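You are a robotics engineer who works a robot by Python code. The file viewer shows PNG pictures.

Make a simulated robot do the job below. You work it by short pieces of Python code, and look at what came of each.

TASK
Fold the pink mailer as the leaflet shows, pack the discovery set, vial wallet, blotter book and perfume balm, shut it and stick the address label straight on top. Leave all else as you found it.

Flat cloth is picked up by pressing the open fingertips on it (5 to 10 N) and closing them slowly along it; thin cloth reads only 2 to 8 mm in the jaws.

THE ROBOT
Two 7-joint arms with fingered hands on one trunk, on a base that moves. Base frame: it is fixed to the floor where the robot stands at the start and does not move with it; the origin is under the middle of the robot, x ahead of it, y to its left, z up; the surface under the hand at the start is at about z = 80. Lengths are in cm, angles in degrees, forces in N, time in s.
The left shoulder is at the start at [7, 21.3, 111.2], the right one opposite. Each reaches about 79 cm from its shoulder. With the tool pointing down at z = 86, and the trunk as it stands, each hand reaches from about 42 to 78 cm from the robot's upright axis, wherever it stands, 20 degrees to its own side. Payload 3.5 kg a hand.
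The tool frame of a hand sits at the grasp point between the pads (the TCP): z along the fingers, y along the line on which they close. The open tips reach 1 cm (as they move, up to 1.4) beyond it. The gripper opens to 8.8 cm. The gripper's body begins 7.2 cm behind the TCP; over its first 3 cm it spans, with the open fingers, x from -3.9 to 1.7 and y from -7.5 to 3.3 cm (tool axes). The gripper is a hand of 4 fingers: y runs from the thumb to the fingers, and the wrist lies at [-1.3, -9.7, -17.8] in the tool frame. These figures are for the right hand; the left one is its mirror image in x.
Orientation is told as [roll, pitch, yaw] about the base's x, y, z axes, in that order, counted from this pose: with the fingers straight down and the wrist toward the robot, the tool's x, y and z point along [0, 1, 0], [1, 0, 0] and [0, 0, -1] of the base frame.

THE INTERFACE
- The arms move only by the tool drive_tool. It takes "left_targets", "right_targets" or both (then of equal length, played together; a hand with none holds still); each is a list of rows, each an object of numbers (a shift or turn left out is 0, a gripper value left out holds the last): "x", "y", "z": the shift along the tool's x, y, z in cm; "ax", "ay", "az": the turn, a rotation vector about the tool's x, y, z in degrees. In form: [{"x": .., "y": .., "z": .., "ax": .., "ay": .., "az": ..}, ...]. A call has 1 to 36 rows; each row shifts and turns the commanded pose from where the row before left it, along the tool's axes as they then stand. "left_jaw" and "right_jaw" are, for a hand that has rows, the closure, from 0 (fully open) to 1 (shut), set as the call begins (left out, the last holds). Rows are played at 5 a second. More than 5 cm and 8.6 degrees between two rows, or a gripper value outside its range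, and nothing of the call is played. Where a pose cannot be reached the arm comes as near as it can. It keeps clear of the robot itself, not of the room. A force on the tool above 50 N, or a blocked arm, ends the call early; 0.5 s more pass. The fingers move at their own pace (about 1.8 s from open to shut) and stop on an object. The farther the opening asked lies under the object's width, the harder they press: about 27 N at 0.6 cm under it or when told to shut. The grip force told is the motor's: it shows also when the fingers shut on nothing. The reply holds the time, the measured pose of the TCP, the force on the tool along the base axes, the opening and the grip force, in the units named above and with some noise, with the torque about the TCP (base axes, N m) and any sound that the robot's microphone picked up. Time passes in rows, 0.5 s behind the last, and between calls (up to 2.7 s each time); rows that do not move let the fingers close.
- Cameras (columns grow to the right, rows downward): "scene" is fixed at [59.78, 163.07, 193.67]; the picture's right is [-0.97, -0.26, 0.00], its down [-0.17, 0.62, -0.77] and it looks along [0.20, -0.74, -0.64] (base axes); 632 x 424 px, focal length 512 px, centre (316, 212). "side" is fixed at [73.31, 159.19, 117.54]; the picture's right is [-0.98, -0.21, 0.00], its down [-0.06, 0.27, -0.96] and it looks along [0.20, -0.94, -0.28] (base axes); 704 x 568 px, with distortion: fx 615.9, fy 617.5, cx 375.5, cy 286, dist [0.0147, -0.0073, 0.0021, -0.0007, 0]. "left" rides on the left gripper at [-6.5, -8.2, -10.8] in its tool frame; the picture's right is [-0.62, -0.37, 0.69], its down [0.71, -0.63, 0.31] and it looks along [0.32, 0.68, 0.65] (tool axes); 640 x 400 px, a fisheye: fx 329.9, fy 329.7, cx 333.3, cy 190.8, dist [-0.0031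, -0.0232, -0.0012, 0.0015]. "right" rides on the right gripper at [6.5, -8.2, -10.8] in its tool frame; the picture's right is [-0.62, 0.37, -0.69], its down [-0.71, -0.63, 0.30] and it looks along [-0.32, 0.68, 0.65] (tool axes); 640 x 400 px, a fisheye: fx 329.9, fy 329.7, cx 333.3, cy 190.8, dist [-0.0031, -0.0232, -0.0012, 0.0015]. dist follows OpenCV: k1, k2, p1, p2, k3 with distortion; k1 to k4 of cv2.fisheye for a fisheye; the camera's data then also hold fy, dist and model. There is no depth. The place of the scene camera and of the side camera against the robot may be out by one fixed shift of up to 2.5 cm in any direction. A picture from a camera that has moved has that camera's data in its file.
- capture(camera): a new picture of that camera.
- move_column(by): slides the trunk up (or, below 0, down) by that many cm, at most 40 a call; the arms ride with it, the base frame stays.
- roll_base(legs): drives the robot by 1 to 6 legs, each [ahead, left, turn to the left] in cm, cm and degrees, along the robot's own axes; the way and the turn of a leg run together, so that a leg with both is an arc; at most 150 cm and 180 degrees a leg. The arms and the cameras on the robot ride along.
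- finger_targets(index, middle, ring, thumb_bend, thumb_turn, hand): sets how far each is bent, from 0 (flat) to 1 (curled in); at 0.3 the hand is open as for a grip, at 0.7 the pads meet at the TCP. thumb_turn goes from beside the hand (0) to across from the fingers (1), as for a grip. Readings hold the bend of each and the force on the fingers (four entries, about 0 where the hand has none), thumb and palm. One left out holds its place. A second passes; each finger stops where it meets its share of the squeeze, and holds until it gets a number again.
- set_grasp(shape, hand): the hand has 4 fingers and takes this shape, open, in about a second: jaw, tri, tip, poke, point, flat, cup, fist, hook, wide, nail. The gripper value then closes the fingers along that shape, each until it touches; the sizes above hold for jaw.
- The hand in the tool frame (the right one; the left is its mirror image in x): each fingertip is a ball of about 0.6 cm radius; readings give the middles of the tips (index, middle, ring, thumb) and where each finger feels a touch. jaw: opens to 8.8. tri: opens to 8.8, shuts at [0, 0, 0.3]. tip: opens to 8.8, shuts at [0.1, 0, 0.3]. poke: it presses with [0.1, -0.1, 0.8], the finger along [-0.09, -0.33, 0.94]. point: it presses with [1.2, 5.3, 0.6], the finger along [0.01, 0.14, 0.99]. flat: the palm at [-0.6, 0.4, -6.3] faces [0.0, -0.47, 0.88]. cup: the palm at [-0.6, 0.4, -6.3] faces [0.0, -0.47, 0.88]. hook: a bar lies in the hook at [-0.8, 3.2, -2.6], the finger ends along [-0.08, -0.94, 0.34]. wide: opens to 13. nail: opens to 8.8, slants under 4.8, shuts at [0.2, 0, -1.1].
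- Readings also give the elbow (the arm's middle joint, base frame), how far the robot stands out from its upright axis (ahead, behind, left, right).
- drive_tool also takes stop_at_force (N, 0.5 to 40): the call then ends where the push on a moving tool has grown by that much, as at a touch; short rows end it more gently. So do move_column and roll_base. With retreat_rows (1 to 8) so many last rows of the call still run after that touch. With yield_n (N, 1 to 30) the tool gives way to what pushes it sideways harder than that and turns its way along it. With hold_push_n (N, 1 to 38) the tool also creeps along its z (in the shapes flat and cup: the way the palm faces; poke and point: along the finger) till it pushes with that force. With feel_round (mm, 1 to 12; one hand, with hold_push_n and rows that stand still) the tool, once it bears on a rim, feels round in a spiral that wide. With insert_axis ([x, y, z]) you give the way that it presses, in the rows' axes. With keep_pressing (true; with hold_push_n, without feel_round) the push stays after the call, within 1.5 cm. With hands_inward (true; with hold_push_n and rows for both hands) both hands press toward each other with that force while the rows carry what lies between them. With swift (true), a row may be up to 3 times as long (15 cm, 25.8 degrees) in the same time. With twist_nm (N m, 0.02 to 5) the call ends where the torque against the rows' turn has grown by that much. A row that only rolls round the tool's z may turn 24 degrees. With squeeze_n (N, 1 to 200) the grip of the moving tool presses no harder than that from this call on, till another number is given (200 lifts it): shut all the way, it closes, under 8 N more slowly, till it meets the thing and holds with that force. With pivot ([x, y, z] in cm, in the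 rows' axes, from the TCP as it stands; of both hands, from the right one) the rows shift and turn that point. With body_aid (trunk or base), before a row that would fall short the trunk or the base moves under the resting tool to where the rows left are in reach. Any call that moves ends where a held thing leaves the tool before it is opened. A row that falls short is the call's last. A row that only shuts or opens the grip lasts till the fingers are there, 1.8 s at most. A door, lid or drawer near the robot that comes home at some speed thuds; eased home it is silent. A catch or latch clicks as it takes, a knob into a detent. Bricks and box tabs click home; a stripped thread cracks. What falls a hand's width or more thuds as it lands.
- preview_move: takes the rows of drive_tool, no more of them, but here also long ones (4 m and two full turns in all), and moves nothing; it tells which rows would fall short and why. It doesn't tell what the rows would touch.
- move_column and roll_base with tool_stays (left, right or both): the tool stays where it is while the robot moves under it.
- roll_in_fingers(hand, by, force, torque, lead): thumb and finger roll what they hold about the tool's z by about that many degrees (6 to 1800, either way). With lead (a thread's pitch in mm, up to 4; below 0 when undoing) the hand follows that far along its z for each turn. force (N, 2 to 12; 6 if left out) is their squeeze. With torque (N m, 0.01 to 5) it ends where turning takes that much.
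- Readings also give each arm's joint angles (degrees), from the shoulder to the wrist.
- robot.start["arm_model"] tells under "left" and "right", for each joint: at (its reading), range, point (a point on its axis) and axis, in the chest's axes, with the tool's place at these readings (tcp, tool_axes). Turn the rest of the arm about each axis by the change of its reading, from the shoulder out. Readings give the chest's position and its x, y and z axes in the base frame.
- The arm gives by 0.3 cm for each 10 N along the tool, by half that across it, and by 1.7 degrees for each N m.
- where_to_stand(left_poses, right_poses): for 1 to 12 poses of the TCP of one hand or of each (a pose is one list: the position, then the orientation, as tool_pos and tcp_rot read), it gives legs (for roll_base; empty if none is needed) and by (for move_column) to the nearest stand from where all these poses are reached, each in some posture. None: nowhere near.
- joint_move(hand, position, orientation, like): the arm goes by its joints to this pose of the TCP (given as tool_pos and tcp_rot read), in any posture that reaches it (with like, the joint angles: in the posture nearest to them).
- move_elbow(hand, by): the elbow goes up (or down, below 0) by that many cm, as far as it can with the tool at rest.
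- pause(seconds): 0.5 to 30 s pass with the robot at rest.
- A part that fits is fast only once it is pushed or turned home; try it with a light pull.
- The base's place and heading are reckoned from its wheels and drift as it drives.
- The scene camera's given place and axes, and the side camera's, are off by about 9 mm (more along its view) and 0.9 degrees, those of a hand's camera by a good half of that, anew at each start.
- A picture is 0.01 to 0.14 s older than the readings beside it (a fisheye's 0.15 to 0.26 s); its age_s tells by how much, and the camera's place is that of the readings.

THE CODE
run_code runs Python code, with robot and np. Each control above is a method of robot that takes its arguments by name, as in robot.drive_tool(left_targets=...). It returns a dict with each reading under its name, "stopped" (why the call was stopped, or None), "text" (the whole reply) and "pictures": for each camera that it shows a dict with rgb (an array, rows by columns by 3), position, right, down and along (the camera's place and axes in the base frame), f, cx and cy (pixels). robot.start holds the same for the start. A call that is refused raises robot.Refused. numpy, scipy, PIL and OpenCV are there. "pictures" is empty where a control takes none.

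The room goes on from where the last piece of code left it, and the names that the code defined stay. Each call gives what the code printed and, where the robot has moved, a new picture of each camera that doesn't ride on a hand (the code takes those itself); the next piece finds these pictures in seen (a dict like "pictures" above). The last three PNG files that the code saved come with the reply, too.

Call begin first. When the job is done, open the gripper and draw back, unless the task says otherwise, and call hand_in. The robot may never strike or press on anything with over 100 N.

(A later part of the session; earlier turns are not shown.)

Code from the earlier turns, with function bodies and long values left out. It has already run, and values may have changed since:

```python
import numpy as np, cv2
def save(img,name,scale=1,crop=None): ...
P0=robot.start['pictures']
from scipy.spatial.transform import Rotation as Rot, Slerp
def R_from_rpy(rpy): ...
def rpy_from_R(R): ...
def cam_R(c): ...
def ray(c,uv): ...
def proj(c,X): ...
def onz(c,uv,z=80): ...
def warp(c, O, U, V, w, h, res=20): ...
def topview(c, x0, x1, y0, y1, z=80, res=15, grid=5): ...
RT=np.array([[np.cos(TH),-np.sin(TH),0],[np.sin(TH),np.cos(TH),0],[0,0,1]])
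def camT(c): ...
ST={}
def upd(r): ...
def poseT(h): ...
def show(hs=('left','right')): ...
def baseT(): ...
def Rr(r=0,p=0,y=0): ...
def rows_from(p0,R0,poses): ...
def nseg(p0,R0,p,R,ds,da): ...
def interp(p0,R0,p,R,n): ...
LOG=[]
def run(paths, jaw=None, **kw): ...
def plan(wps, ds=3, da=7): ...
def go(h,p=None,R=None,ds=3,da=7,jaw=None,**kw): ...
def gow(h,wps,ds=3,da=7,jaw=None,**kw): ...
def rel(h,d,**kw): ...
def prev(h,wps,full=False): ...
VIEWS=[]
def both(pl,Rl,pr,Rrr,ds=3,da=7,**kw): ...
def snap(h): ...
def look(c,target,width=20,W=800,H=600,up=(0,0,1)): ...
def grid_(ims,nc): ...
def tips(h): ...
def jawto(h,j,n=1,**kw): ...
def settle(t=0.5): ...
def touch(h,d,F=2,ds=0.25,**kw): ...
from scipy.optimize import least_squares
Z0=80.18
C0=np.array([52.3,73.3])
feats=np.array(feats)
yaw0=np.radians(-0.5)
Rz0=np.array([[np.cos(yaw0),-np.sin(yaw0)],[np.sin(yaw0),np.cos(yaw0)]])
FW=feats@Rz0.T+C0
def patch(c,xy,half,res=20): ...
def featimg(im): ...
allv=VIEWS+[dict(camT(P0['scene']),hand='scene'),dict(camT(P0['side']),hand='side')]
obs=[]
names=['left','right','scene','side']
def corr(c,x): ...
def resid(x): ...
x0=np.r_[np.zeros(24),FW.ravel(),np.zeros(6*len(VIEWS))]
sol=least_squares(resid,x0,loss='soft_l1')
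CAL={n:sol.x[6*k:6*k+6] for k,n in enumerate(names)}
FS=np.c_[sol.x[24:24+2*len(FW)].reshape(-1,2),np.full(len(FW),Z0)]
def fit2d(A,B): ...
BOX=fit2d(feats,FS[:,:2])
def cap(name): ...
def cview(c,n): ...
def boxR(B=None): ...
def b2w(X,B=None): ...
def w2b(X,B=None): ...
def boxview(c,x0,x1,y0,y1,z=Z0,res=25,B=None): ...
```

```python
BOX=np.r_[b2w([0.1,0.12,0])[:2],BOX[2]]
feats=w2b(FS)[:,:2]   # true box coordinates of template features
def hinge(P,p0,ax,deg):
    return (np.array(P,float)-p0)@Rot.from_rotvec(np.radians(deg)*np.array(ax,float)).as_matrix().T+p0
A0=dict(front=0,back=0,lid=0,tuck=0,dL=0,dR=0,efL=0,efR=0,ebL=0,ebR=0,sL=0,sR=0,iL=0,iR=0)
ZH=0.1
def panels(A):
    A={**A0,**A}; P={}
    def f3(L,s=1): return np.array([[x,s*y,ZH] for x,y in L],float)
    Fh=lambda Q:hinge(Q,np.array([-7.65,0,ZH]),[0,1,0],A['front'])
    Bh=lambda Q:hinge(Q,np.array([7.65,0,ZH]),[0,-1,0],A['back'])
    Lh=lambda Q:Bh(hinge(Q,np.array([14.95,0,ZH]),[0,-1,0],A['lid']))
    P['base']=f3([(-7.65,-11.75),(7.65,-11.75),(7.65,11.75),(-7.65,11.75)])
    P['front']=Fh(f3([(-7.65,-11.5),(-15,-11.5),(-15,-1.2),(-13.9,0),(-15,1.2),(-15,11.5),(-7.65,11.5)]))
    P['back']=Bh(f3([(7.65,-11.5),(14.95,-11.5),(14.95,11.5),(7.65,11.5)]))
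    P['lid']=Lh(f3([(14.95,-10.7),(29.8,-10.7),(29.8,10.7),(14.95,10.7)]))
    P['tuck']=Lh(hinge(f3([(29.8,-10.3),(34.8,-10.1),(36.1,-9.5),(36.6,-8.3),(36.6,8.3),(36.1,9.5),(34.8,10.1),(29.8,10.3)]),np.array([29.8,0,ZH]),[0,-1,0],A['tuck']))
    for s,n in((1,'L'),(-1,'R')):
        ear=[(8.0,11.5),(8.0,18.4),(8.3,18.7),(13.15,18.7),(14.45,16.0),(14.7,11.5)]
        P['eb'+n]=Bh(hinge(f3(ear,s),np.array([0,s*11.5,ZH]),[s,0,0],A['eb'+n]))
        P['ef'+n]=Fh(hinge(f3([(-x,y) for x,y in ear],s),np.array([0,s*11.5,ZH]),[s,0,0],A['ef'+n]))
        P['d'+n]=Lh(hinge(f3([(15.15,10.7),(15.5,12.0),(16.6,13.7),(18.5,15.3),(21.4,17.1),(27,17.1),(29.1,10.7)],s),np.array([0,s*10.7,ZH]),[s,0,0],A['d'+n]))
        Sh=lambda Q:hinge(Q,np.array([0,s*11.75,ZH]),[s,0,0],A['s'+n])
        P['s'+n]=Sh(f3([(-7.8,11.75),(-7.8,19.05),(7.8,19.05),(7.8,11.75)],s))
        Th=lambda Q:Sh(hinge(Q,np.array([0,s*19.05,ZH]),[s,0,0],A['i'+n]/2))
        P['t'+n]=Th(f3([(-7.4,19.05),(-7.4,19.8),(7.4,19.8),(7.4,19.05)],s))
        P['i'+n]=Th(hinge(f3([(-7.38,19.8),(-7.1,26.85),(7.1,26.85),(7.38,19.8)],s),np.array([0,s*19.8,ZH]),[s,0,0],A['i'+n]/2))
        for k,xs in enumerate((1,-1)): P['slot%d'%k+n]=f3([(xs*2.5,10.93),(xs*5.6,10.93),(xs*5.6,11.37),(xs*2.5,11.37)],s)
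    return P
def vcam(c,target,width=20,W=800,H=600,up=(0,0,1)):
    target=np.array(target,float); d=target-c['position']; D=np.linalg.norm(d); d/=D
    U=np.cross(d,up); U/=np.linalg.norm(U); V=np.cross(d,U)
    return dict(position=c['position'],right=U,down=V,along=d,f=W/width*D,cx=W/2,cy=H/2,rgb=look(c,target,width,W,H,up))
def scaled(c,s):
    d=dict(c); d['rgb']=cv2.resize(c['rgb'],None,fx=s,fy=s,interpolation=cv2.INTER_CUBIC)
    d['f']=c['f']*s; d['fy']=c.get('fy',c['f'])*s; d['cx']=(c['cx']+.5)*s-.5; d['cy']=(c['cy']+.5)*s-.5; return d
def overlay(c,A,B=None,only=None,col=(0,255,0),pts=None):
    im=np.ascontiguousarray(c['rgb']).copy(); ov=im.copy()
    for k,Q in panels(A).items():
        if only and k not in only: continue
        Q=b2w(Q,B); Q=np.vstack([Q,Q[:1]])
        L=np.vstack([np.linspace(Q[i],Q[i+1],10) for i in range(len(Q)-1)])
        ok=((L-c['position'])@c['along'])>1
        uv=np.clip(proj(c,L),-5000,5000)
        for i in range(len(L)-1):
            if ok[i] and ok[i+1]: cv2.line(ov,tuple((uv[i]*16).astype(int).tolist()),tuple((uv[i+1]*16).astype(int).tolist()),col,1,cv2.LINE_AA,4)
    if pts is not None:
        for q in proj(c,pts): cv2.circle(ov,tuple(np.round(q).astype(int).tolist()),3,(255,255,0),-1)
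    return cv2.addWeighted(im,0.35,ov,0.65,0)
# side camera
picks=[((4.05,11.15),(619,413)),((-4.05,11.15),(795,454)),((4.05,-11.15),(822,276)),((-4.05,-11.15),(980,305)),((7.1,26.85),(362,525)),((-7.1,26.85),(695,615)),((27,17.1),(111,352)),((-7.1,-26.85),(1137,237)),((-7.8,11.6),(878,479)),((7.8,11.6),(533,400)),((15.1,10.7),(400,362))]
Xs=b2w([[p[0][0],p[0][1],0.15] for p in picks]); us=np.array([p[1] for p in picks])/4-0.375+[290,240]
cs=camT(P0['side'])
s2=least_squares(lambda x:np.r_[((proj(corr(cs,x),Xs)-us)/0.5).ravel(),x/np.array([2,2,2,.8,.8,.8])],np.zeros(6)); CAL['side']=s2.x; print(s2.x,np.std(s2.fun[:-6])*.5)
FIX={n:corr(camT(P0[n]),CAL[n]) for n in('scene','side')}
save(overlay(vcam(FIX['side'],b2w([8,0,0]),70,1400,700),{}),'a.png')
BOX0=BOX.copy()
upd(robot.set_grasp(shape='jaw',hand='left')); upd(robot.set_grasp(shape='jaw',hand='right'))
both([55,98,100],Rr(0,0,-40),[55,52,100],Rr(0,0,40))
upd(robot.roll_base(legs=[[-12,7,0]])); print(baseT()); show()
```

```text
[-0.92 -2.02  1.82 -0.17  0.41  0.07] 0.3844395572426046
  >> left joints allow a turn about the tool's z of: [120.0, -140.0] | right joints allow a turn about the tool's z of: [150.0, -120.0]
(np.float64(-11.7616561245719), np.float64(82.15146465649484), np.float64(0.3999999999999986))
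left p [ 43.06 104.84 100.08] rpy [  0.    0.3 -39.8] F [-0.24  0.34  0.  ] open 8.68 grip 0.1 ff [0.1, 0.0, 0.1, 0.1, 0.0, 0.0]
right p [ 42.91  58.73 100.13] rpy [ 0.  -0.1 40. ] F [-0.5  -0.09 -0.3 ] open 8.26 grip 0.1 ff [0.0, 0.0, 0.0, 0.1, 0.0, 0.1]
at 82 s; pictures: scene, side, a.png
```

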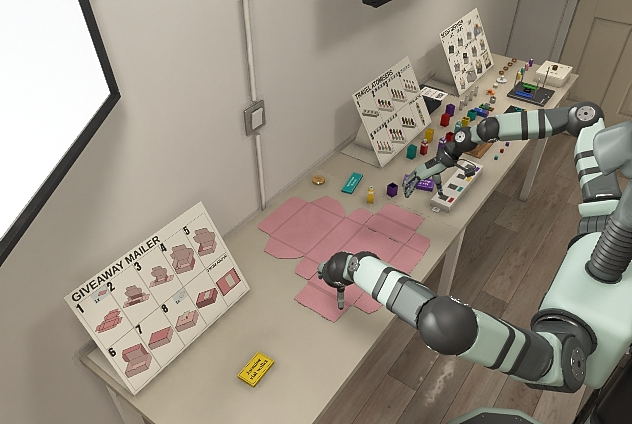

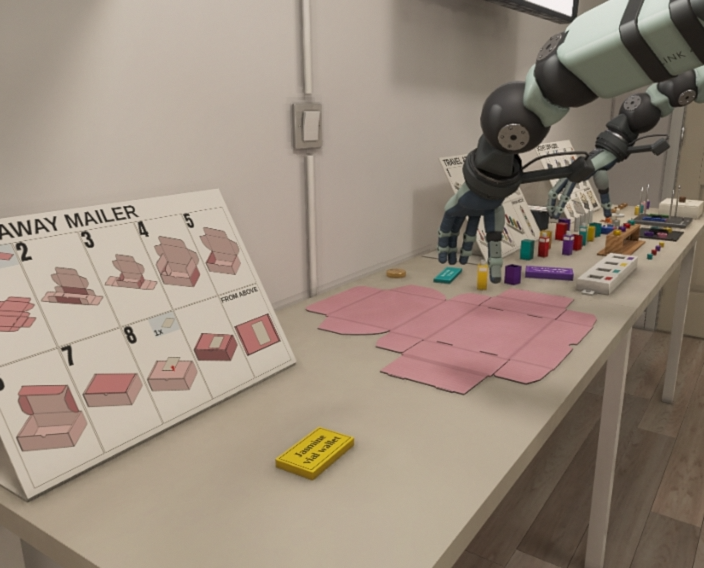

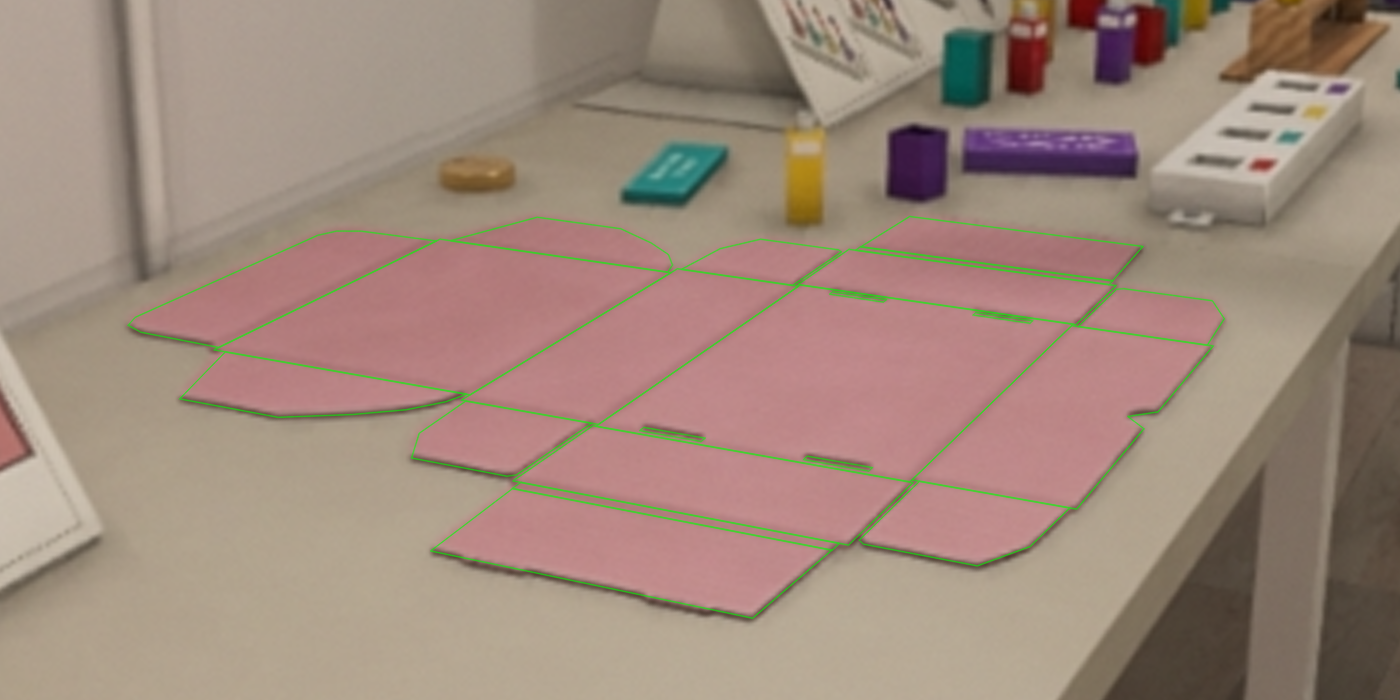

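```python
OT=np.zeros(3)
def poseT(h):
    return RT.T@np.array(ST[h+'_tool_pos'])+OT, RT.T@R_from_rpy(ST[h+'_tcp_rot'])
def camT(c):
    d=dict(c)
    for k in ['position','right','down','along']: d[k]=RT.T@np.array(c[k])
    d['position']=d['position']+OT
    return d
def baseT():
    b=ST['robot x, y, heading']; p=RT.T@np.array([b[0],b[1],0])+OT; return np.array([p[0],p[1],b[2]-np.degrees(np.arctan2(RT[1,0],RT[0,0]))])
def cap(name):
    c=robot.capture(camera=name)['pictures'][name]
    if name in FIX: return dict(FIX[name],rgb=c['rgb'])
    return corr(camT(c),CAL[name])
def bpatch(c,xy,half,B,res=20):
    R=boxR(B); return warp(c,b2w([xy[0]+half,xy[1]+half,0.18],B),-R[:,1],-R[:,0],2*half+1e-6,2*half+1e-6,res).astype(np.float32)
TEMPL=[featimg(bpatch(cview(VIEWS[0],'left') if f[1]>0 else cview(VIEWS[1],'right'),f,4.0,BOX0))[36:-36,36:-36] for f in feats]
def locate(cs,js=None,B=None,thr=0.8,verbose=True):
    B=BOX.copy() if B is None else np.array(B,float)
    for it in range(2):
        A_,W_=[],[]
        for c in cs:
            for j in (range(len(feats)) if js is None else js):
                im=bpatch(c,feats[j],4.0,B)
                m=cv2.matchTemplate(featimg(im),TEMPL[j],cv2.TM_CCOEFF_NORMED)
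                _,mx,_,(u,v)=cv2.minMaxLoc(m)
                if mx<thr or min(u,v)<1 or max(u,v)>m.shape[0]-2: continue
                if (im[v:v+88,u:u+88].sum(2)<120).mean()>0.02: continue
                A_.append(feats[j]); W_.append(b2w([feats[j,0]-(v-36)/20,feats[j,1]-(u-36)/20,0],B)[:2])
        A_,W_=np.array(A_),np.array(W_)
        if len(A_)<2: print('locate: too few',len(A_)); return B
        keep=np.ones(len(A_),bool)
        for k in range(len(A_)):
            B=fit2d(A_[keep],W_[keep]); e=np.linalg.norm(b2w(np.c_[A_,np.zeros(len(A_))],B)[:,:2]-W_,axis=1)
            if e[keep].max()<0.25 or keep.sum()<=2: break
            keep[np.argmax(e*keep)]=False
    if verbose: print('locate',B,'n',keep.sum(),'/',len(keep),'rms',np.sqrt((e[keep]**2).mean()).round(3))
    return B
def fixframe(Bmeas,Btrue):
    global RT,OT
    Rd=Rot.from_euler('z',Btrue[2]-Bmeas[2],degrees=True).as_matrix()
    t=np.r_[Btrue[:2],0]-Rd@np.r_[Bmeas[:2],0]
    RT=RT@Rd.T; OT=Rd@OT+t; print('frame fixed by',Btrue-Bmeas)
both([50,94,100],Rr(0,0,-40),[50,54,100],Rr(0,0,40)); settle()
cl,cr=cap('left'),cap('right')
Bl=locate([cl]); Br=locate([cr]); Bm=locate([cl,cr]); locate([cap('scene')]); print(BOX0)
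fixframe(Bm,BOX0); print(baseT())
cl,cr=cap('left'),cap('right'); locate([cl,cr])
save(topview(cr,28,50,40,90,z=80,res=20),'a.png')
```

```text
>> left joints allow a turn about the tool's z of: [60.0, -100.0] | right joints allow a turn about the tool's z of: [120.0, -50.0]
locate [52.89 73.15 -0.21] n 17 / 18 rms 0.109
locate [52.92 73.34 -0.22] n 17 / 19 rms 0.088
locate [52.91 73.25 -0.18] n 33 / 37 rms 0.13
locate [52.86 73.09 -0.42] n 17 / 18 rms 0.066
[52.9  73.08 -0.4 ]
frame fixed by [-0.01 -0.18 -0.22]
[-11.72  82.23   0.18]
locate [52.9  73.09 -0.41] n 32 / 37 rms 0.129
at 84 s; pictures: scene, side, a.png
```

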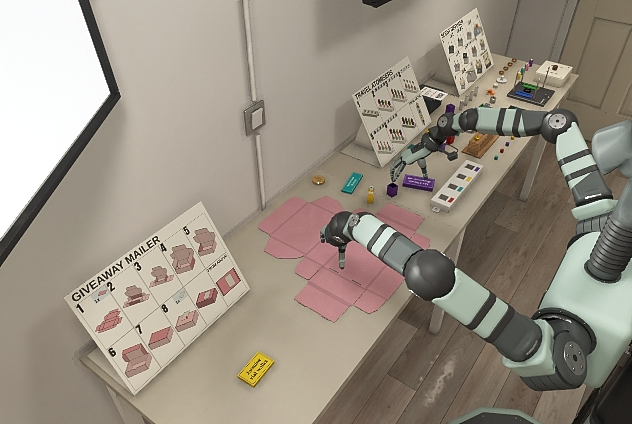

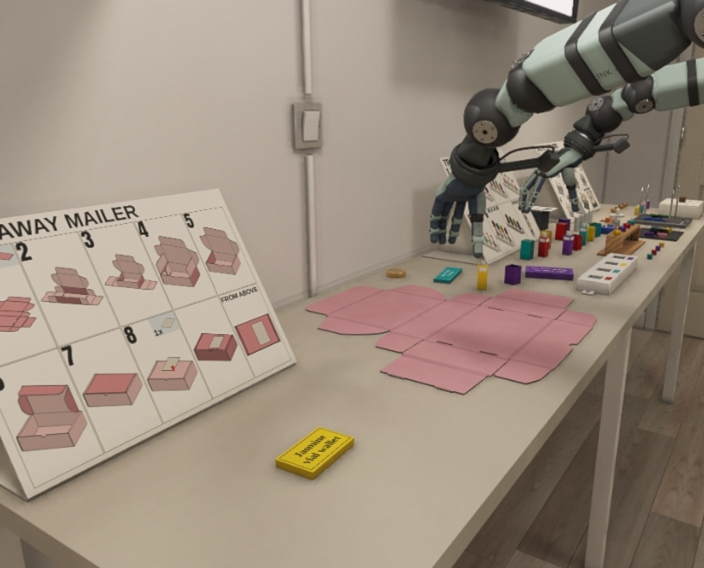

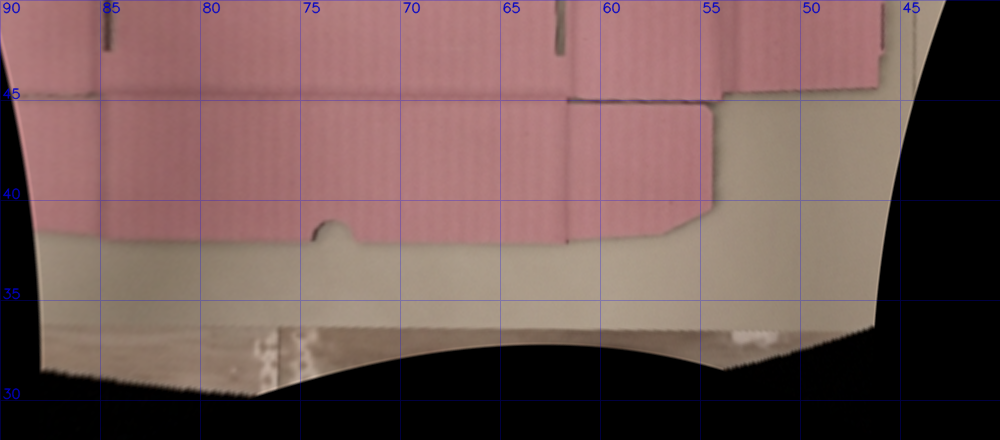

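```python
def run(paths,jaw=None,**kw):
    n=len(next(iter(paths.values())))
    rows={h:rows_from(*poseT(h),paths[h]) for h in paths}
    r=None
    for i in range(0,n,36):
        a={h+'_targets':rows[h][i:i+36] for h in rows}
        if jaw:
            for h in jaw: a[h+'_jaw']=jaw[h]
        r=upd(robot.drive_tool(**a,**kw)); LOG.append(r['text']); extra(r)
        if r['stopped']: break
    return r
def extra(r):
    ex=[l for l in r['text'].split('\n') if 'joints allow' not in l and (':' not in l or not any(l.startswith(s) for s in('time','left_','right_','trunk','robot x','stands','chest')))]
    if ex: print('  >>',' | '.join(ex)[:600])
def upd(r):
    for k in [k for k in ST if k.endswith('_touch') or k.endswith('mean force')]: del ST[k]
    for k,v in r.items():
        if k not in('pictures',): ST[k]=v
    return r
def show(hs=('left','right')):
    for h in hs:
        p,R=poseT(h)
        F=ST.get(h+'_mean force',ST[h+'_ft_force'])
        print(h,'p',p,'rpy',rpy_from_R(R).round(1),'Fm' if h+'_mean force' in ST else 'F',(RT.T@np.array(F)).round(1),'op',ST[h+'_opening'],'ff',ST[h+'_finger forces'],ST.get(h+'_touch',''))
def settle(t=0.5):
    r=upd(robot.pause(seconds=t)); extra(r); return r
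def prev(h,wps):
    pl=plan({h:wps},15,25)[h]
    r=robot.preview_move(**{h+'_targets':rows_from(*poseT(h),pl)})
    print('PREV',' '.join(l for l in r['text'].split('\n') if 'fingertips at' not in l)[:700]); return r['text'].startswith('every row is in reach')
go('right',[42,48,100],Rr(0,0,40))
if prev('left',[([56,74,90],Rr(0,0,-35)),([56,74,81],None),([48,83,81],None)]):
    gow('left',[([56,74,90],Rr(0,0,-35)),([56,74,83],None)])
    touch('left',[0,0,-2.5],2,0.2); show(['left'])
    jawto('left',0,5,hold_push_n=6); show(['left']); print(tips('left'))
    rel('left',[-2,2.2,0],ds=0.5,hold_push_n=6); show(['left'])
    locate([cap('scene')],B=BOX+[-2,2.2,0])
```

```text
PREV left hand would fall short: row 3 (row 3: joint 2 at its end (1 is at the shoulder); short by 2.3 cm and 0.0 degrees; another posture of the arm reaches the last pose; with body_aid the robot looks for a place from which the rows are in reach)
at 86 s; pictures: scene, side
```

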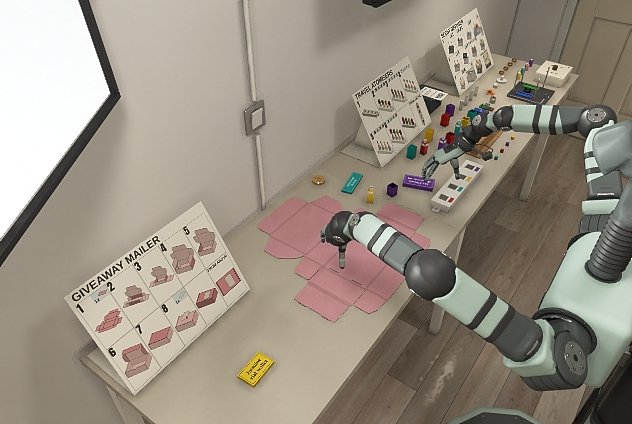

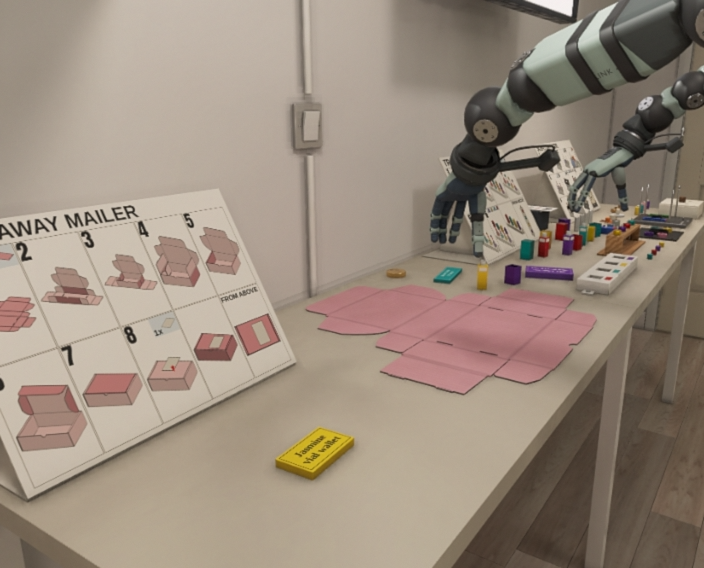

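```python
AM=robot.start['arm_model']
def chestT():
    return RT.T@np.array(ST['chest position'])+OT, RT.T@np.array(ST['chest axes']).T
def fk(h,q,ch=None,pts=False):
    m=AM[h]; R=np.eye(3); t=np.zeros(3); P=[]; AX=[]
    for i in range(7):
        a=np.array(m['axis'][i]); a=a/np.linalg.norm(a); p=np.array(m['point'][i])
        P.append(R@p+t); AX.append(R@a)
        th=np.radians(q[i]-m['at'][i]); K=np.array([[0,-a[2],a[1]],[a[2],0,-a[0]],[-a[1],a[0],0]])
        Ri=np.eye(3)+np.sin(th)*K+(1-np.cos(th))*K@K
        t=R@(p-Ri@p)+t; R=R@Ri
    cp,cR=chestT() if ch is None else ch
    p=cR@(R@np.array(m['tcp'])+t)+cp; Rt=cR@R@np.array(m['tool_axes']).T
    if pts: return p,Rt,np.array(P)@cR.T+cp,np.array(AX)@cR.T
    return p,Rt
def ik(h,p,R,q0,ch=None,center=0.3,it=60):
    lo,hi=np.array(AM[h]['range']).T; q=np.array(q0,float)
    for k in range(it):
        pc,Rc,P,AX=fk(h,q,ch,True)
        e=np.r_[np.array(p)-pc,20*Rot.from_matrix(R@Rc.T).as_rotvec()]
        J=np.vstack([np.cross(AX,pc-P).T,20*AX.T])
        Ji=J.T@np.linalg.inv(J@J.T+1.0*np.eye(6))
        g=(1/np.maximum(q-lo,2)**2-1/np.maximum(hi-q,2)**2)*20
        dq=Ji@e+(center*(np.eye(7)-np.linalg.pinv(J)@J)@np.clip(g,-.3,.3) if k<it-10 else 0)
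        dq=np.degrees(dq); dq*=min(1,15/max(1e-9,np.abs(dq).max()))
        q=np.clip(q+dq,lo+1,hi-1)
    pc,Rc=fk(h,q,ch); err=np.linalg.norm(np.r_[np.array(p)-pc,20*Rot.from_matrix(R@Rc.T).as_rotvec()])
    return q,err,np.minimum(q-lo,hi-q).min()
def chk(h,poses,dch=(0,0,0),q=None):
    q=ST[h+'_joint angles'] if q is None else q; cp,cR=chestT(); ch=(cp+np.array(dch),cR)
    for p,R in poses:
        q,err,m=ik(h,p,R,q,ch); P=fk(h,q,ch,True)[2]
        print(h[0],np.array(p).round(1),rpy_from_R(R).round(0),'q',q.round(0),'err %.1f marg %.0f'%(err,m),'elb',P[3].round(0),'wr',P[5].round(0))
    return q
for h in('left','right'): print(fk(h,ST[h+'_joint angles'])[0],poseT(h)[0],ST[h+'_joint angles'])
print(chestT())
for y in (0,-20,-35,-60,-90):
    chk('left',[([56,74,81],Rr(0,0,y)),([48,83,81],Rr(0,0,y))])
```

```text
[ 49.7   93.66 100.31] [ 49.93  93.8  100.18] [130.8, 20.1, 36.6, 79.7, 19.2, -26.8, -52.7]
[ 41.56  48.08 100.2 ] [ 41.91  48.22 100.09] [151.0, 48.7, 15.3, 91.5, 22.0, -35.4, -77.4]
(array([-11.74,  81.98, 111.19]), array([[ 1., -0.,  0.],
       [ 0.,  1., -0.],
       [-0.,  0.,  1.]]))
l [56 74 81] [0. 0. 0.] q [ 84. -22.  -9.  14.  18. -37.  19.] err 12.2 marg 1 elb [ 22.  93. 105.] wr [49. 85. 98.]
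l [48 83 81] [0. 0. 0.] q [107.  -5.  42.  75.  41.   9.  -5.] err 0.0 marg 18 elb [ 23.  99. 118.] wr [38. 84. 99.]
l [56 74 81] [  0.   0. -20.] q [ 85. -22.  -3.  15.   3. -33.   4.] err 5.0 marg 1 elb [ 22.  92. 106.] wr [49. 82. 99.]
l [48 83 81] [  0.   0. -20.] q [112.  -4.  29.  80.  17.   4. -18.] err 0.0 marg 19 elb [ 23. 100. 120.] wr [39. 88. 99.]
l [56 74 81] [  0.   0. -35.] q [ 80. -22.   8.   5.   0. -39. -18.] err 0.6 marg 1 elb [ 21.  92. 104.] wr [48. 81. 99.]
l [48 83 81] [  0.   0. -35.] q [ 109.  -22.  133.    3.   83.  -13. -171.] err 43.0 marg 1 elb [ 19.  90. 122.] wr [ 40.  78. 123.]
l [56 74 81] [  0.   0. -60.] q [ 88. -14.  29.  22.  -0. -39. -53.] err 2.7 marg 9 elb [ 23.  95. 108.] wr [49. 84. 99.]
l [48 83 81] [  0.   0. -60.] q [105.   4.  30.  68.  -2. -20. -60.] err 0.0 marg 27 elb [ 24. 104. 117.] wr [44. 92. 99.]
l [56 74 81] [  0.   0. -90.] q [ 88. -11.  39.  23.  -0. -54. -83.] err 6.3 marg 12 elb [ 23.  96. 108.] wr [ 50.  85. 100.]
l [48 83 81] [  0.   0. -90.] q [ 95.   2.  36.  44.  -2. -51. -87.] err 0.0 marg 25 elb [ 25. 103. 111.] wr [49. 93. 99.]
at 86 s; pictures: none, as the robot has not moved
```

```python
if prev('left',[([52,80,90],Rr(0,0,-35)),([52,80,81],None),([44,89,81],None)]):
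    gow('left',[([52,80,90],Rr(0,0,-35)),([52,80,83],None)])
    touch('left',[0,0,-2.5],2,0.2); show(['left'])
    jawto('left',0,5,hold_push_n=6); show(['left']); print(tips('left'))
    rel('left',[-2,2.2,0],ds=0.5,hold_push_n=6); show(['left'])
    locate([cap('scene')],B=BOX+[-2,2.2,0])
```

```text
PREV every row is in reach
  >> stopped in row 10 (left hand): the force on the tool changed by as much as was asked; the commanded pose now lies on the row's line, as far along as the tool got
left p [51.93 80.   81.26] rpy [  0.2   0.3 -35.4] F [ 0.2 -0.6  0.1] op 8.67 ff [0.0, 0.3, 0.1, 0.1, 0.0, 0.0] 
left p [51.89 80.02 81.26] rpy [  0.2  -0.3 -35.5] Fm [-1.  -0.1  4.2] op 8.7 ff [0.1, 5.5, 0.0, 0.1, 0.0, 0.1] [None, [0.82, 5.23, 1.02], None, None]
[[55.36 76.89 80.98]
 [56.51 77.78 80.95]
 [57.31 78.99 81.22]
 [47.81 82.97 81.08]]
left p [50.21 82.08 81.17] rpy [  0.2  -0.6 -35.6] F [ 1.  -2.4  5.3] op 8.63 ff [0.1, 6.0, 0.0, 0.0, 0.1, 0.0] [None, [0.81, 5.4, 0.87], None, None]
locate: too few 0
at 94 s; pictures: scene, side
```

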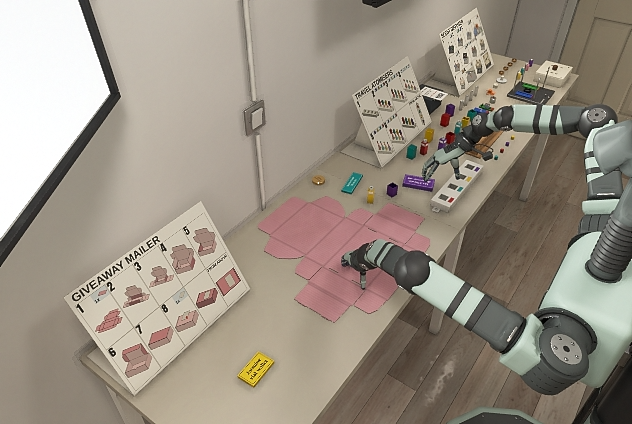

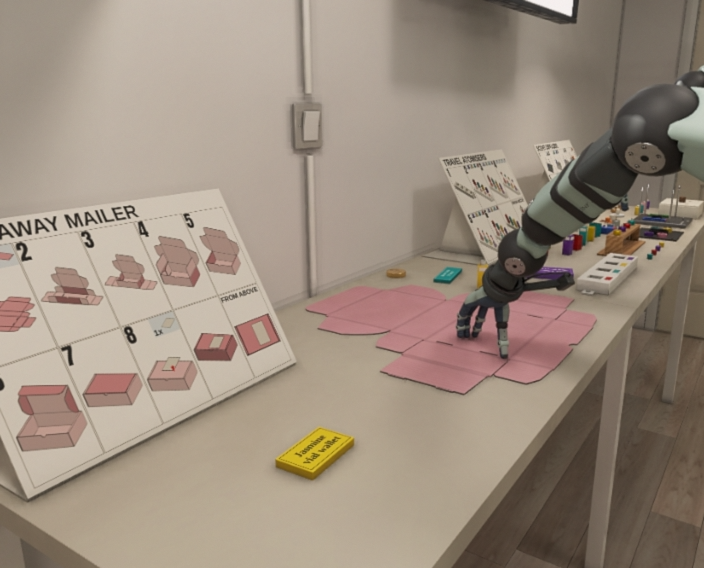

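```python
rel('left',[0,0,3]); locate([cap('scene')])
r=upd(robot.set_grasp(shape='wide',hand='left')); settle(1.0); print(ST['left_fingertips'],ST['left_bend'])
go('left',[53,78,82.5],Rr(0,0,-45)); print(tips('left'))
touch('left',[0,0,-3.5],2,0.2); show(['left'])
jawto('left',0,6,hold_push_n=8); show(['left']); print(tips('left'))
```

```text
locate [52.86 73.11 -0.39] n 21 / 21 rms 0.075
[[-0.5, 7.09, -1.26], [0.8, 7.09, -1.02], [2.29, 7.19, -1.36], [0.0, -7.1, -1.33]] [0.13, 0.15, 0.12, 0.0, 1.0]
[[57.84 72.44 83.41]
 [58.76 73.36 83.17]
 [59.89 74.34 83.5 ]
 [48.18 82.85 83.52]]
  >> stopped in row 17 (left hand): the force on the tool changed by as much as was asked; the commanded pose now lies on the row's line, as far along as the tool got
left p [53.12 77.96 79.68] rpy [  0.    0.  -44.9] F [0.2 0.2 0.8] op 12.94 ff [0.0, 0.8, 0.0, 0.0, 0.1, 0.1] [None, [0.8, 7.4, -0.62], None, None]
left p [53.14 77.94 79.58] rpy [  0.2  -0.7 -44.8] Fm [-1.5  1.6  6.7] op 12.93 ff [0.1, 6.6, 0.0, 0.0, 1.2, 0.1] [None, [0.86, 7.49, -0.58], None, [-0.01, -7.11, -0.8]]
[[57.8  72.6  80.92]
 [58.75 73.59 80.74]
 [59.83 74.51 81.04]
 [48.08 82.95 80.82]]
at 103 s; pictures: scene, side
```

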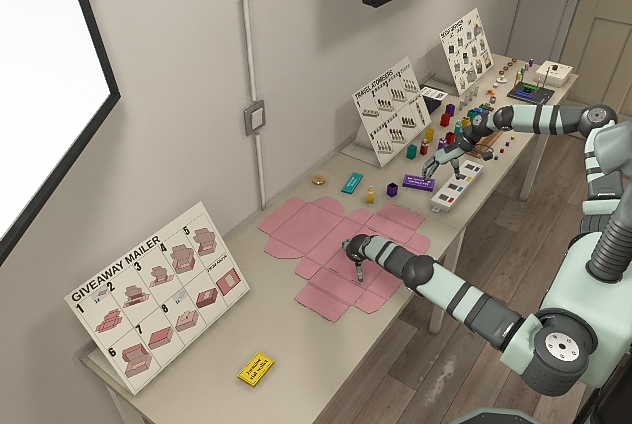

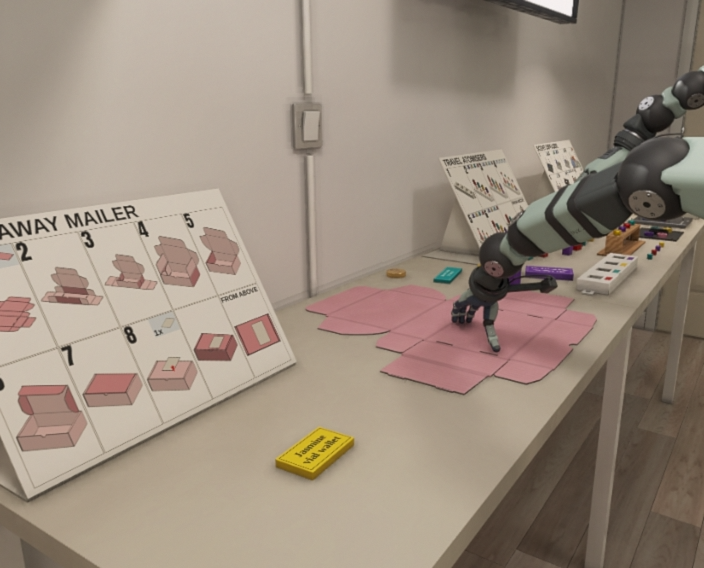

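```python
rel('left',[-2,2.2,0],ds=0.5,hold_push_n=8); show(['left'])
B1=locate([cap('scene')],B=BOX+[-1.5,1.5,0]); 
if np.linalg.norm(B1[:2]-BOX[:2])>1.5:
    BOX=B1
    d=np.r_[np.array([45,82])-BOX[:2],0]
    rel('left',d,ds=0.6,hold_push_n=8); show(['left'])
    BOX=locate([cap('scene')],B=BOX+d)
```

```text
left p [51.14 79.88 79.4 ] rpy [  0.1  -0.7 -44.9] F [ 2.1 -1.2  5.6] op 12.95 ff [0.1, 5.1, 0.1, 0.0, 1.5, 0.0] [None, [0.85, 7.57, -0.75], None, [-0.15, -7.08, -0.85]]
locate [52.54 73.42 -0.29] n 23 / 23 rms 0.083
at 105 s; pictures: scene, side
```

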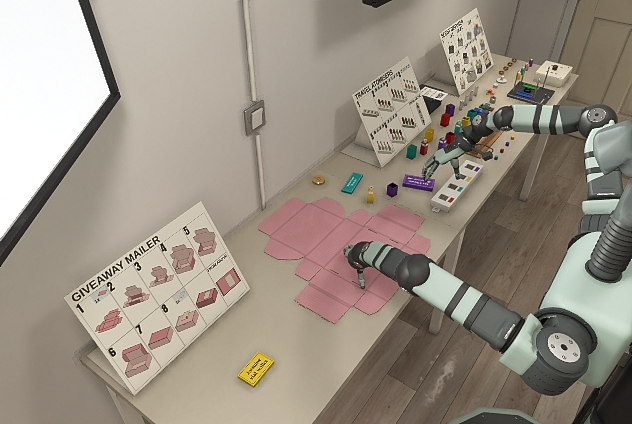

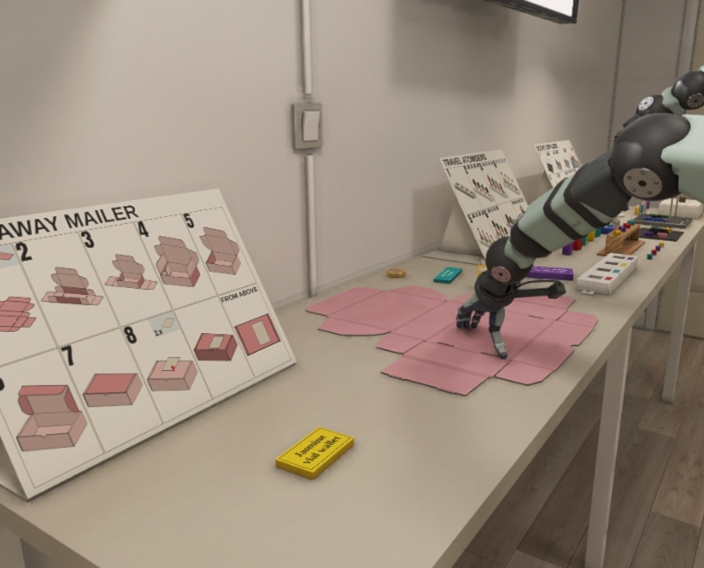

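```python
BOX=B1
rel('left',[0,0,4])
r=upd(robot.set_grasp(shape='flat',hand='left')); settle(1.0); print(ST['left_fingertips'],ST['left_bend'])
def place(h,k,target,R):
    # TCP position so that fingertip k (or tool point) is at target
    t=np.array(ST[h+'_fingertips'][k]) if np.isscalar(k) else np.array(k,float)
    return np.array(target,float)-R@t
R=Rr(0,-15,-45)
go('left',place('left',1,b2w([2,4,3]),R),R); print(tips('left')); show(['left'])
touch('left',[0,0,-3.5],2,0.2); show(['left'])
rel('left',[0,0,-0.2]); settle(); show(['left']); print(tips('left'),ST['left_fingertips'])
```

```text
[[-0.94, 8.1, -2.02], [0.89, 8.89, -1.56], [2.67, 8.22, -2.1], [-3.45, 4.7, -4.0]] [0.0, 0.01, 0.0, 0.7, 0.0]
[[52.68 76.7  83.27]
 [54.6  77.37 83.02]
 [55.3  79.19 83.37]
 [48.28 77.7  84.34]]
left p [48.15 82.52 79.26] rpy [ -0.2 -14.7 -44.8] F [-0.5 -0.2 -0.9] op 0.0 ff [0.0, 0.0, 0.0, 0.0, 0.0, 0.0] 
  >> stopped in row 15 (left hand): the force on the tool changed by as much as was asked; the commanded pose now lies on the row's line, as far along as the tool got
left p [48.2  82.45 76.68] rpy [  0.  -15.1 -44.9] F [ 0.4 -0.2  2.2] op 0.0 ff [0.0, 1.1, 0.0, 0.1, 0.0, 0.1] [None, [0.91, 8.79, -1.11], None, None]
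left p [48.17 82.49 76.61] rpy [ -0.1 -15.3 -44.9] Fm [-0.1  0.3  2.3] op 0.0 ff [0.4, 2.8, 0.1, 0.0, 0.1, 0.0] [[-0.98, 8.02, -1.61], [0.9, 8.89, -1.26], None, None]
[[52.56 76.66 80.77]
 [54.66 77.34 80.59]
 [55.28 79.18 80.8 ]
 [48.17 77.6  81.73]] [[-1.03, 8.07, -2.1], [0.93, 9.0, -1.67], [2.67, 8.22, -2.1], [-3.47, 4.69, -4.02]]
at 113 s; pictures: scene, side
```

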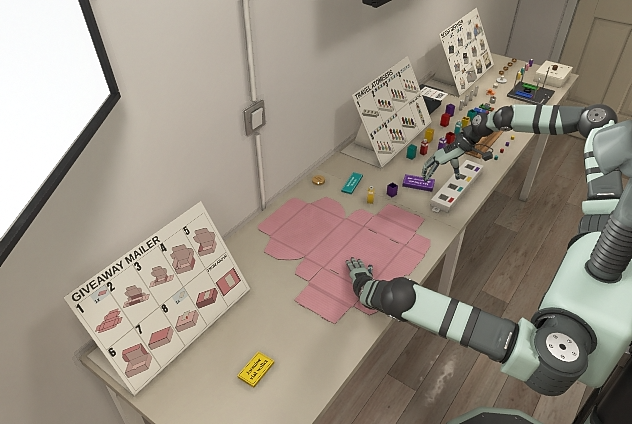

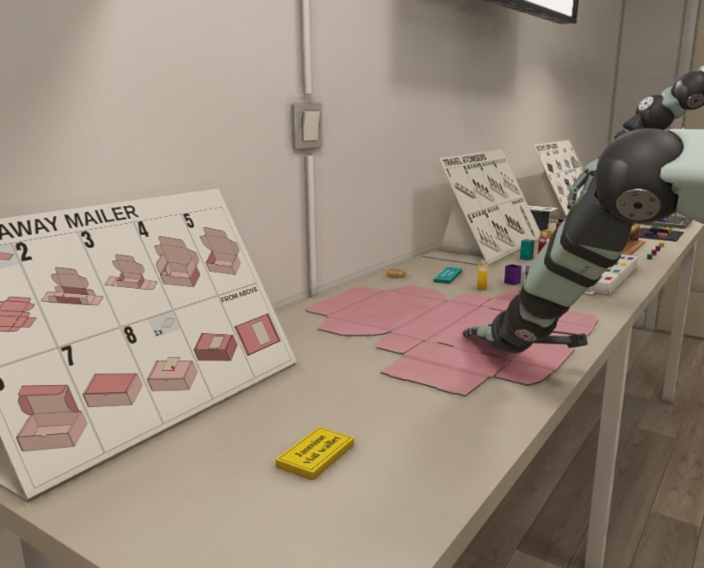

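```python
rel('left',[0,0,-0.25]); settle(); show(['left'])
rel('left',[-2,2.2,0],ds=0.5); show(['left'])
B1=locate([cap('scene')],B=BOX+[-1.5,1.5,0]); 
if np.linalg.norm(B1[:2]-BOX[:2])>1.5:
    BOX=B1
    d=np.r_[np.array([45,82])-BOX[:2],0]/2
    rel('left',d,ds=0.6); show(['left'])
    BOX=locate([cap('scene')],B=BOX+d)
```

```text
left p [48.26 82.5  76.48] rpy [  0.  -15.6 -44.9] Fm [ 0.2 -0.1  4.4] op 0.0 ff [1.2, 1.4, 0.8, 0.0, 0.0, 0.0] [[-0.94, 8.05, -1.74], [0.88, 8.84, -1.43], [2.67, 8.11, -1.59], None]
left p [46.25 84.56 76.51] rpy [  0.  -15.6 -45. ] F [ 0.7 -1.   4.4] op 0.0 ff [0.4, 3.3, 0.8, 0.1, 0.1, 0.0] [[-0.97, 8.01, -1.57], [0.82, 8.99, -1.24], [2.75, 8.06, -1.61], None]
locate [51.84 74.17 -0.15] n 22 / 22 rms 0.069
at 116 s; pictures: scene, side
```

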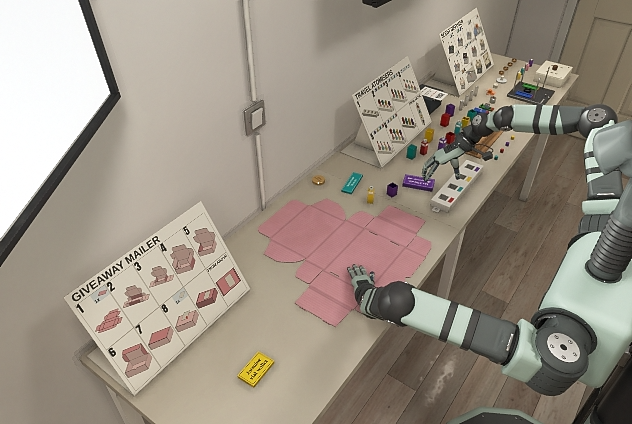

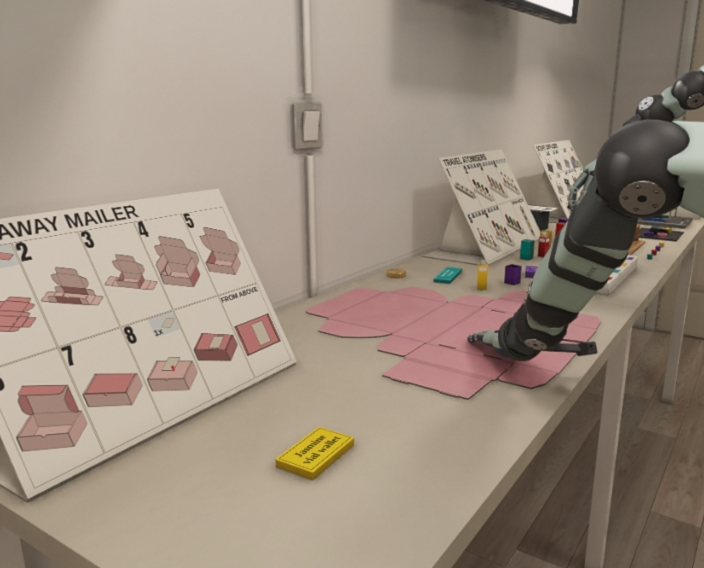

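```python
BOX=B1
rel('left',[0,0,8]); go('left',[50,95,92],Rr(0,0,0))
upd(robot.set_grasp(shape='point',hand='left')); upd(robot.set_grasp(shape='point',hand='right')); settle(1.0)
print(ST['left_fingertips'],ST['right_fingertips'])
R=Rr(0,0,0)
pl=place('left',0,b2w([8.9,20.2,3]),R); pr=place('right',0,b2w([8.9,-20.2,3]),R)
ok=prev('right',[(pr+[-4,0,10],R),(pr,R),(pr+[-8,8,-2],R)]) and prev('left',[(pl,R),(pl+[-8,8,-2],R)])
if ok:
    run(plan({'left':[(pl+[0,0,6],R),(pl,R)],'right':[(pr+[-4,0,10],R),(pr,R)]})); settle(); show()
    BOX=locate([cap('scene')])
    cl,cr=cap('left'),cap('right')
    save(np.hstack([overlay(vcam(cl,tips('left')[0],20,700,600),{},pts=tips('left')),overlay(vcam(cr,tips('right')[0],20,700,600),{},pts=tips('right'))]),'a.png')
```

```text
[[-1.28, 5.27, -0.11], [0.77, -0.58, -4.88], [2.12, -0.82, -5.19], [-1.49, 2.62, -2.26]] [[1.11, 4.96, 0.15], [-0.79, -0.55, -4.85], [-2.06, -0.78, -5.24], [1.55, 2.59, -2.31]]
PREV every row is in reach
PREV every row is in reach
left p [55.62 95.59 82.75] rpy [ 0.1 -0.1 -0.3] Fm [-0.1  0.4  0. ] op 8.06 ff [0.1, 0.0, 0.1, 0.0, 0.1, 0.0] 
right p [55.74 52.9  83.16] rpy [-0.1  0.3  0.1] Fm [-0.1 -0.   0.3] op 0.0 ff [0.0, 0.0, 0.1, 0.0, 0.1, 0.0] 
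locate [51.81 74.2  -0.14] n 20 / 20 rms 0.082
at 126 s; pictures: scene, side, a.png
```

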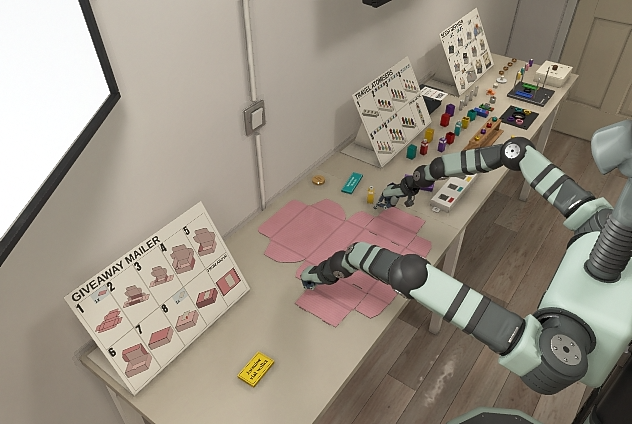

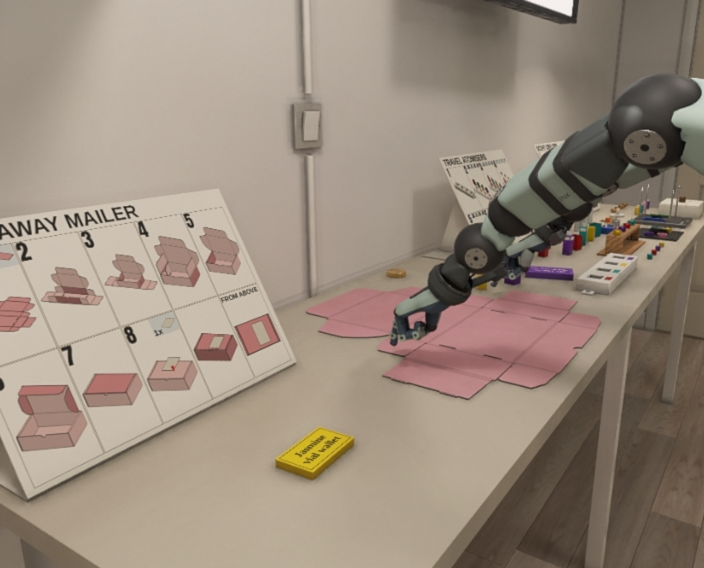

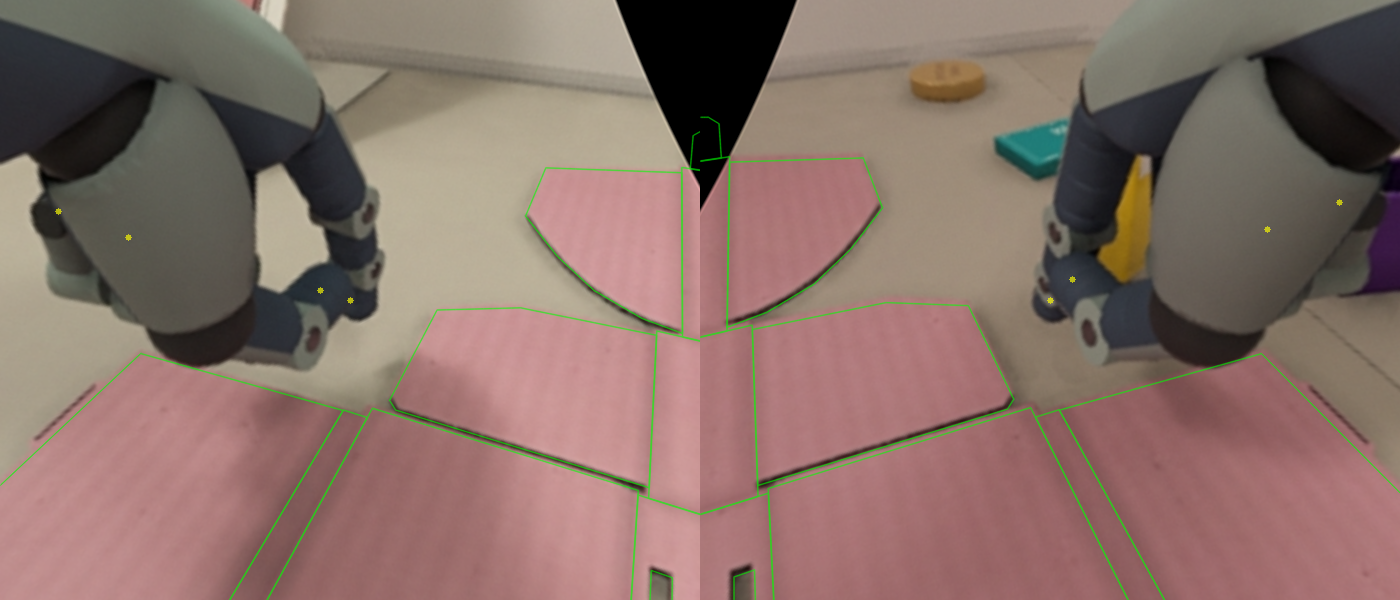

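```python
for h in('left','right'):
    touch(h,[0,0,-3],1.5,0.2); rel(h,[0,0,-0.08]); settle(); show([h]); print(tips(h)[0])
def rel2(dl,dr,**kw): return run(plan({'left':[(poseT('left')[0]+dl,None)],'right':[(poseT('right')[0]+dr,None)]},kw.pop('ds',1)),**kw)
d=np.array([-3,3,0]); rel2(d,d,ds=0.5); settle(); show()
BOX=locate([cap('scene')],B=BOX+[-2,2,0])
cl,cr=cap('left'),cap('right')
save(np.hstack([overlay(vcam(cl,tips('left')[0],20,700,600),{},pts=tips('left')),overlay(vcam(cr,tips('right')[0],20,700,600),{},pts=tips('right'))]),'a.png')
```

```text
>> stopped in row 14 (left hand): the force on the tool changed by as much as was asked; the commanded pose now lies on the row's line, as far along as the tool got
left p [55.54 95.5  80.44] rpy [ 0.1 -0.5 -0.2] Fm [-0.9  0.7  2.3] op 0.02 ff [2.6, 0.1, 0.0, 0.0, 0.1, 0.0] [[-1.16, 5.38, 0.44], None, None, None]
[60.81 94.33 80.44]
  >> stopped in row 15 (right hand): the force on the tool changed by as much as was asked; the commanded pose now lies on the row's line, as far along as the tool got
right p [55.7  52.86 80.59] rpy [-0.1  0.3  0.1] Fm [-0.1  0.6  0.1] op 0.0 ff [0.0, 0.1, 0.0, 0.0, 0.1, 0.1] 
[60.99 54.08 80.57]
left p [52.6  98.46 80.32] rpy [ 0.  -0.5 -0.2] Fm [-0.4 -0.1  2.2] op 0.02 ff [2.3, 0.1, 0.1, 0.0, 0.0, 0.1] [[-1.14, 5.31, 0.56], None, None, None]
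right p [52.75 55.72 80.58] rpy [-0.1  0.2  0.1] Fm [ 0.2 -0.5  0.9] op 0.0 ff [0.8, 0.0, 0.1, 0.1, 0.1, 0.0] [[1.35, 4.9, 0.3], None, None, None]
locate [49.93 76.18 -0.5 ] n 19 / 19 rms 0.073
at 139 s; pictures: scene, side, a.png
```

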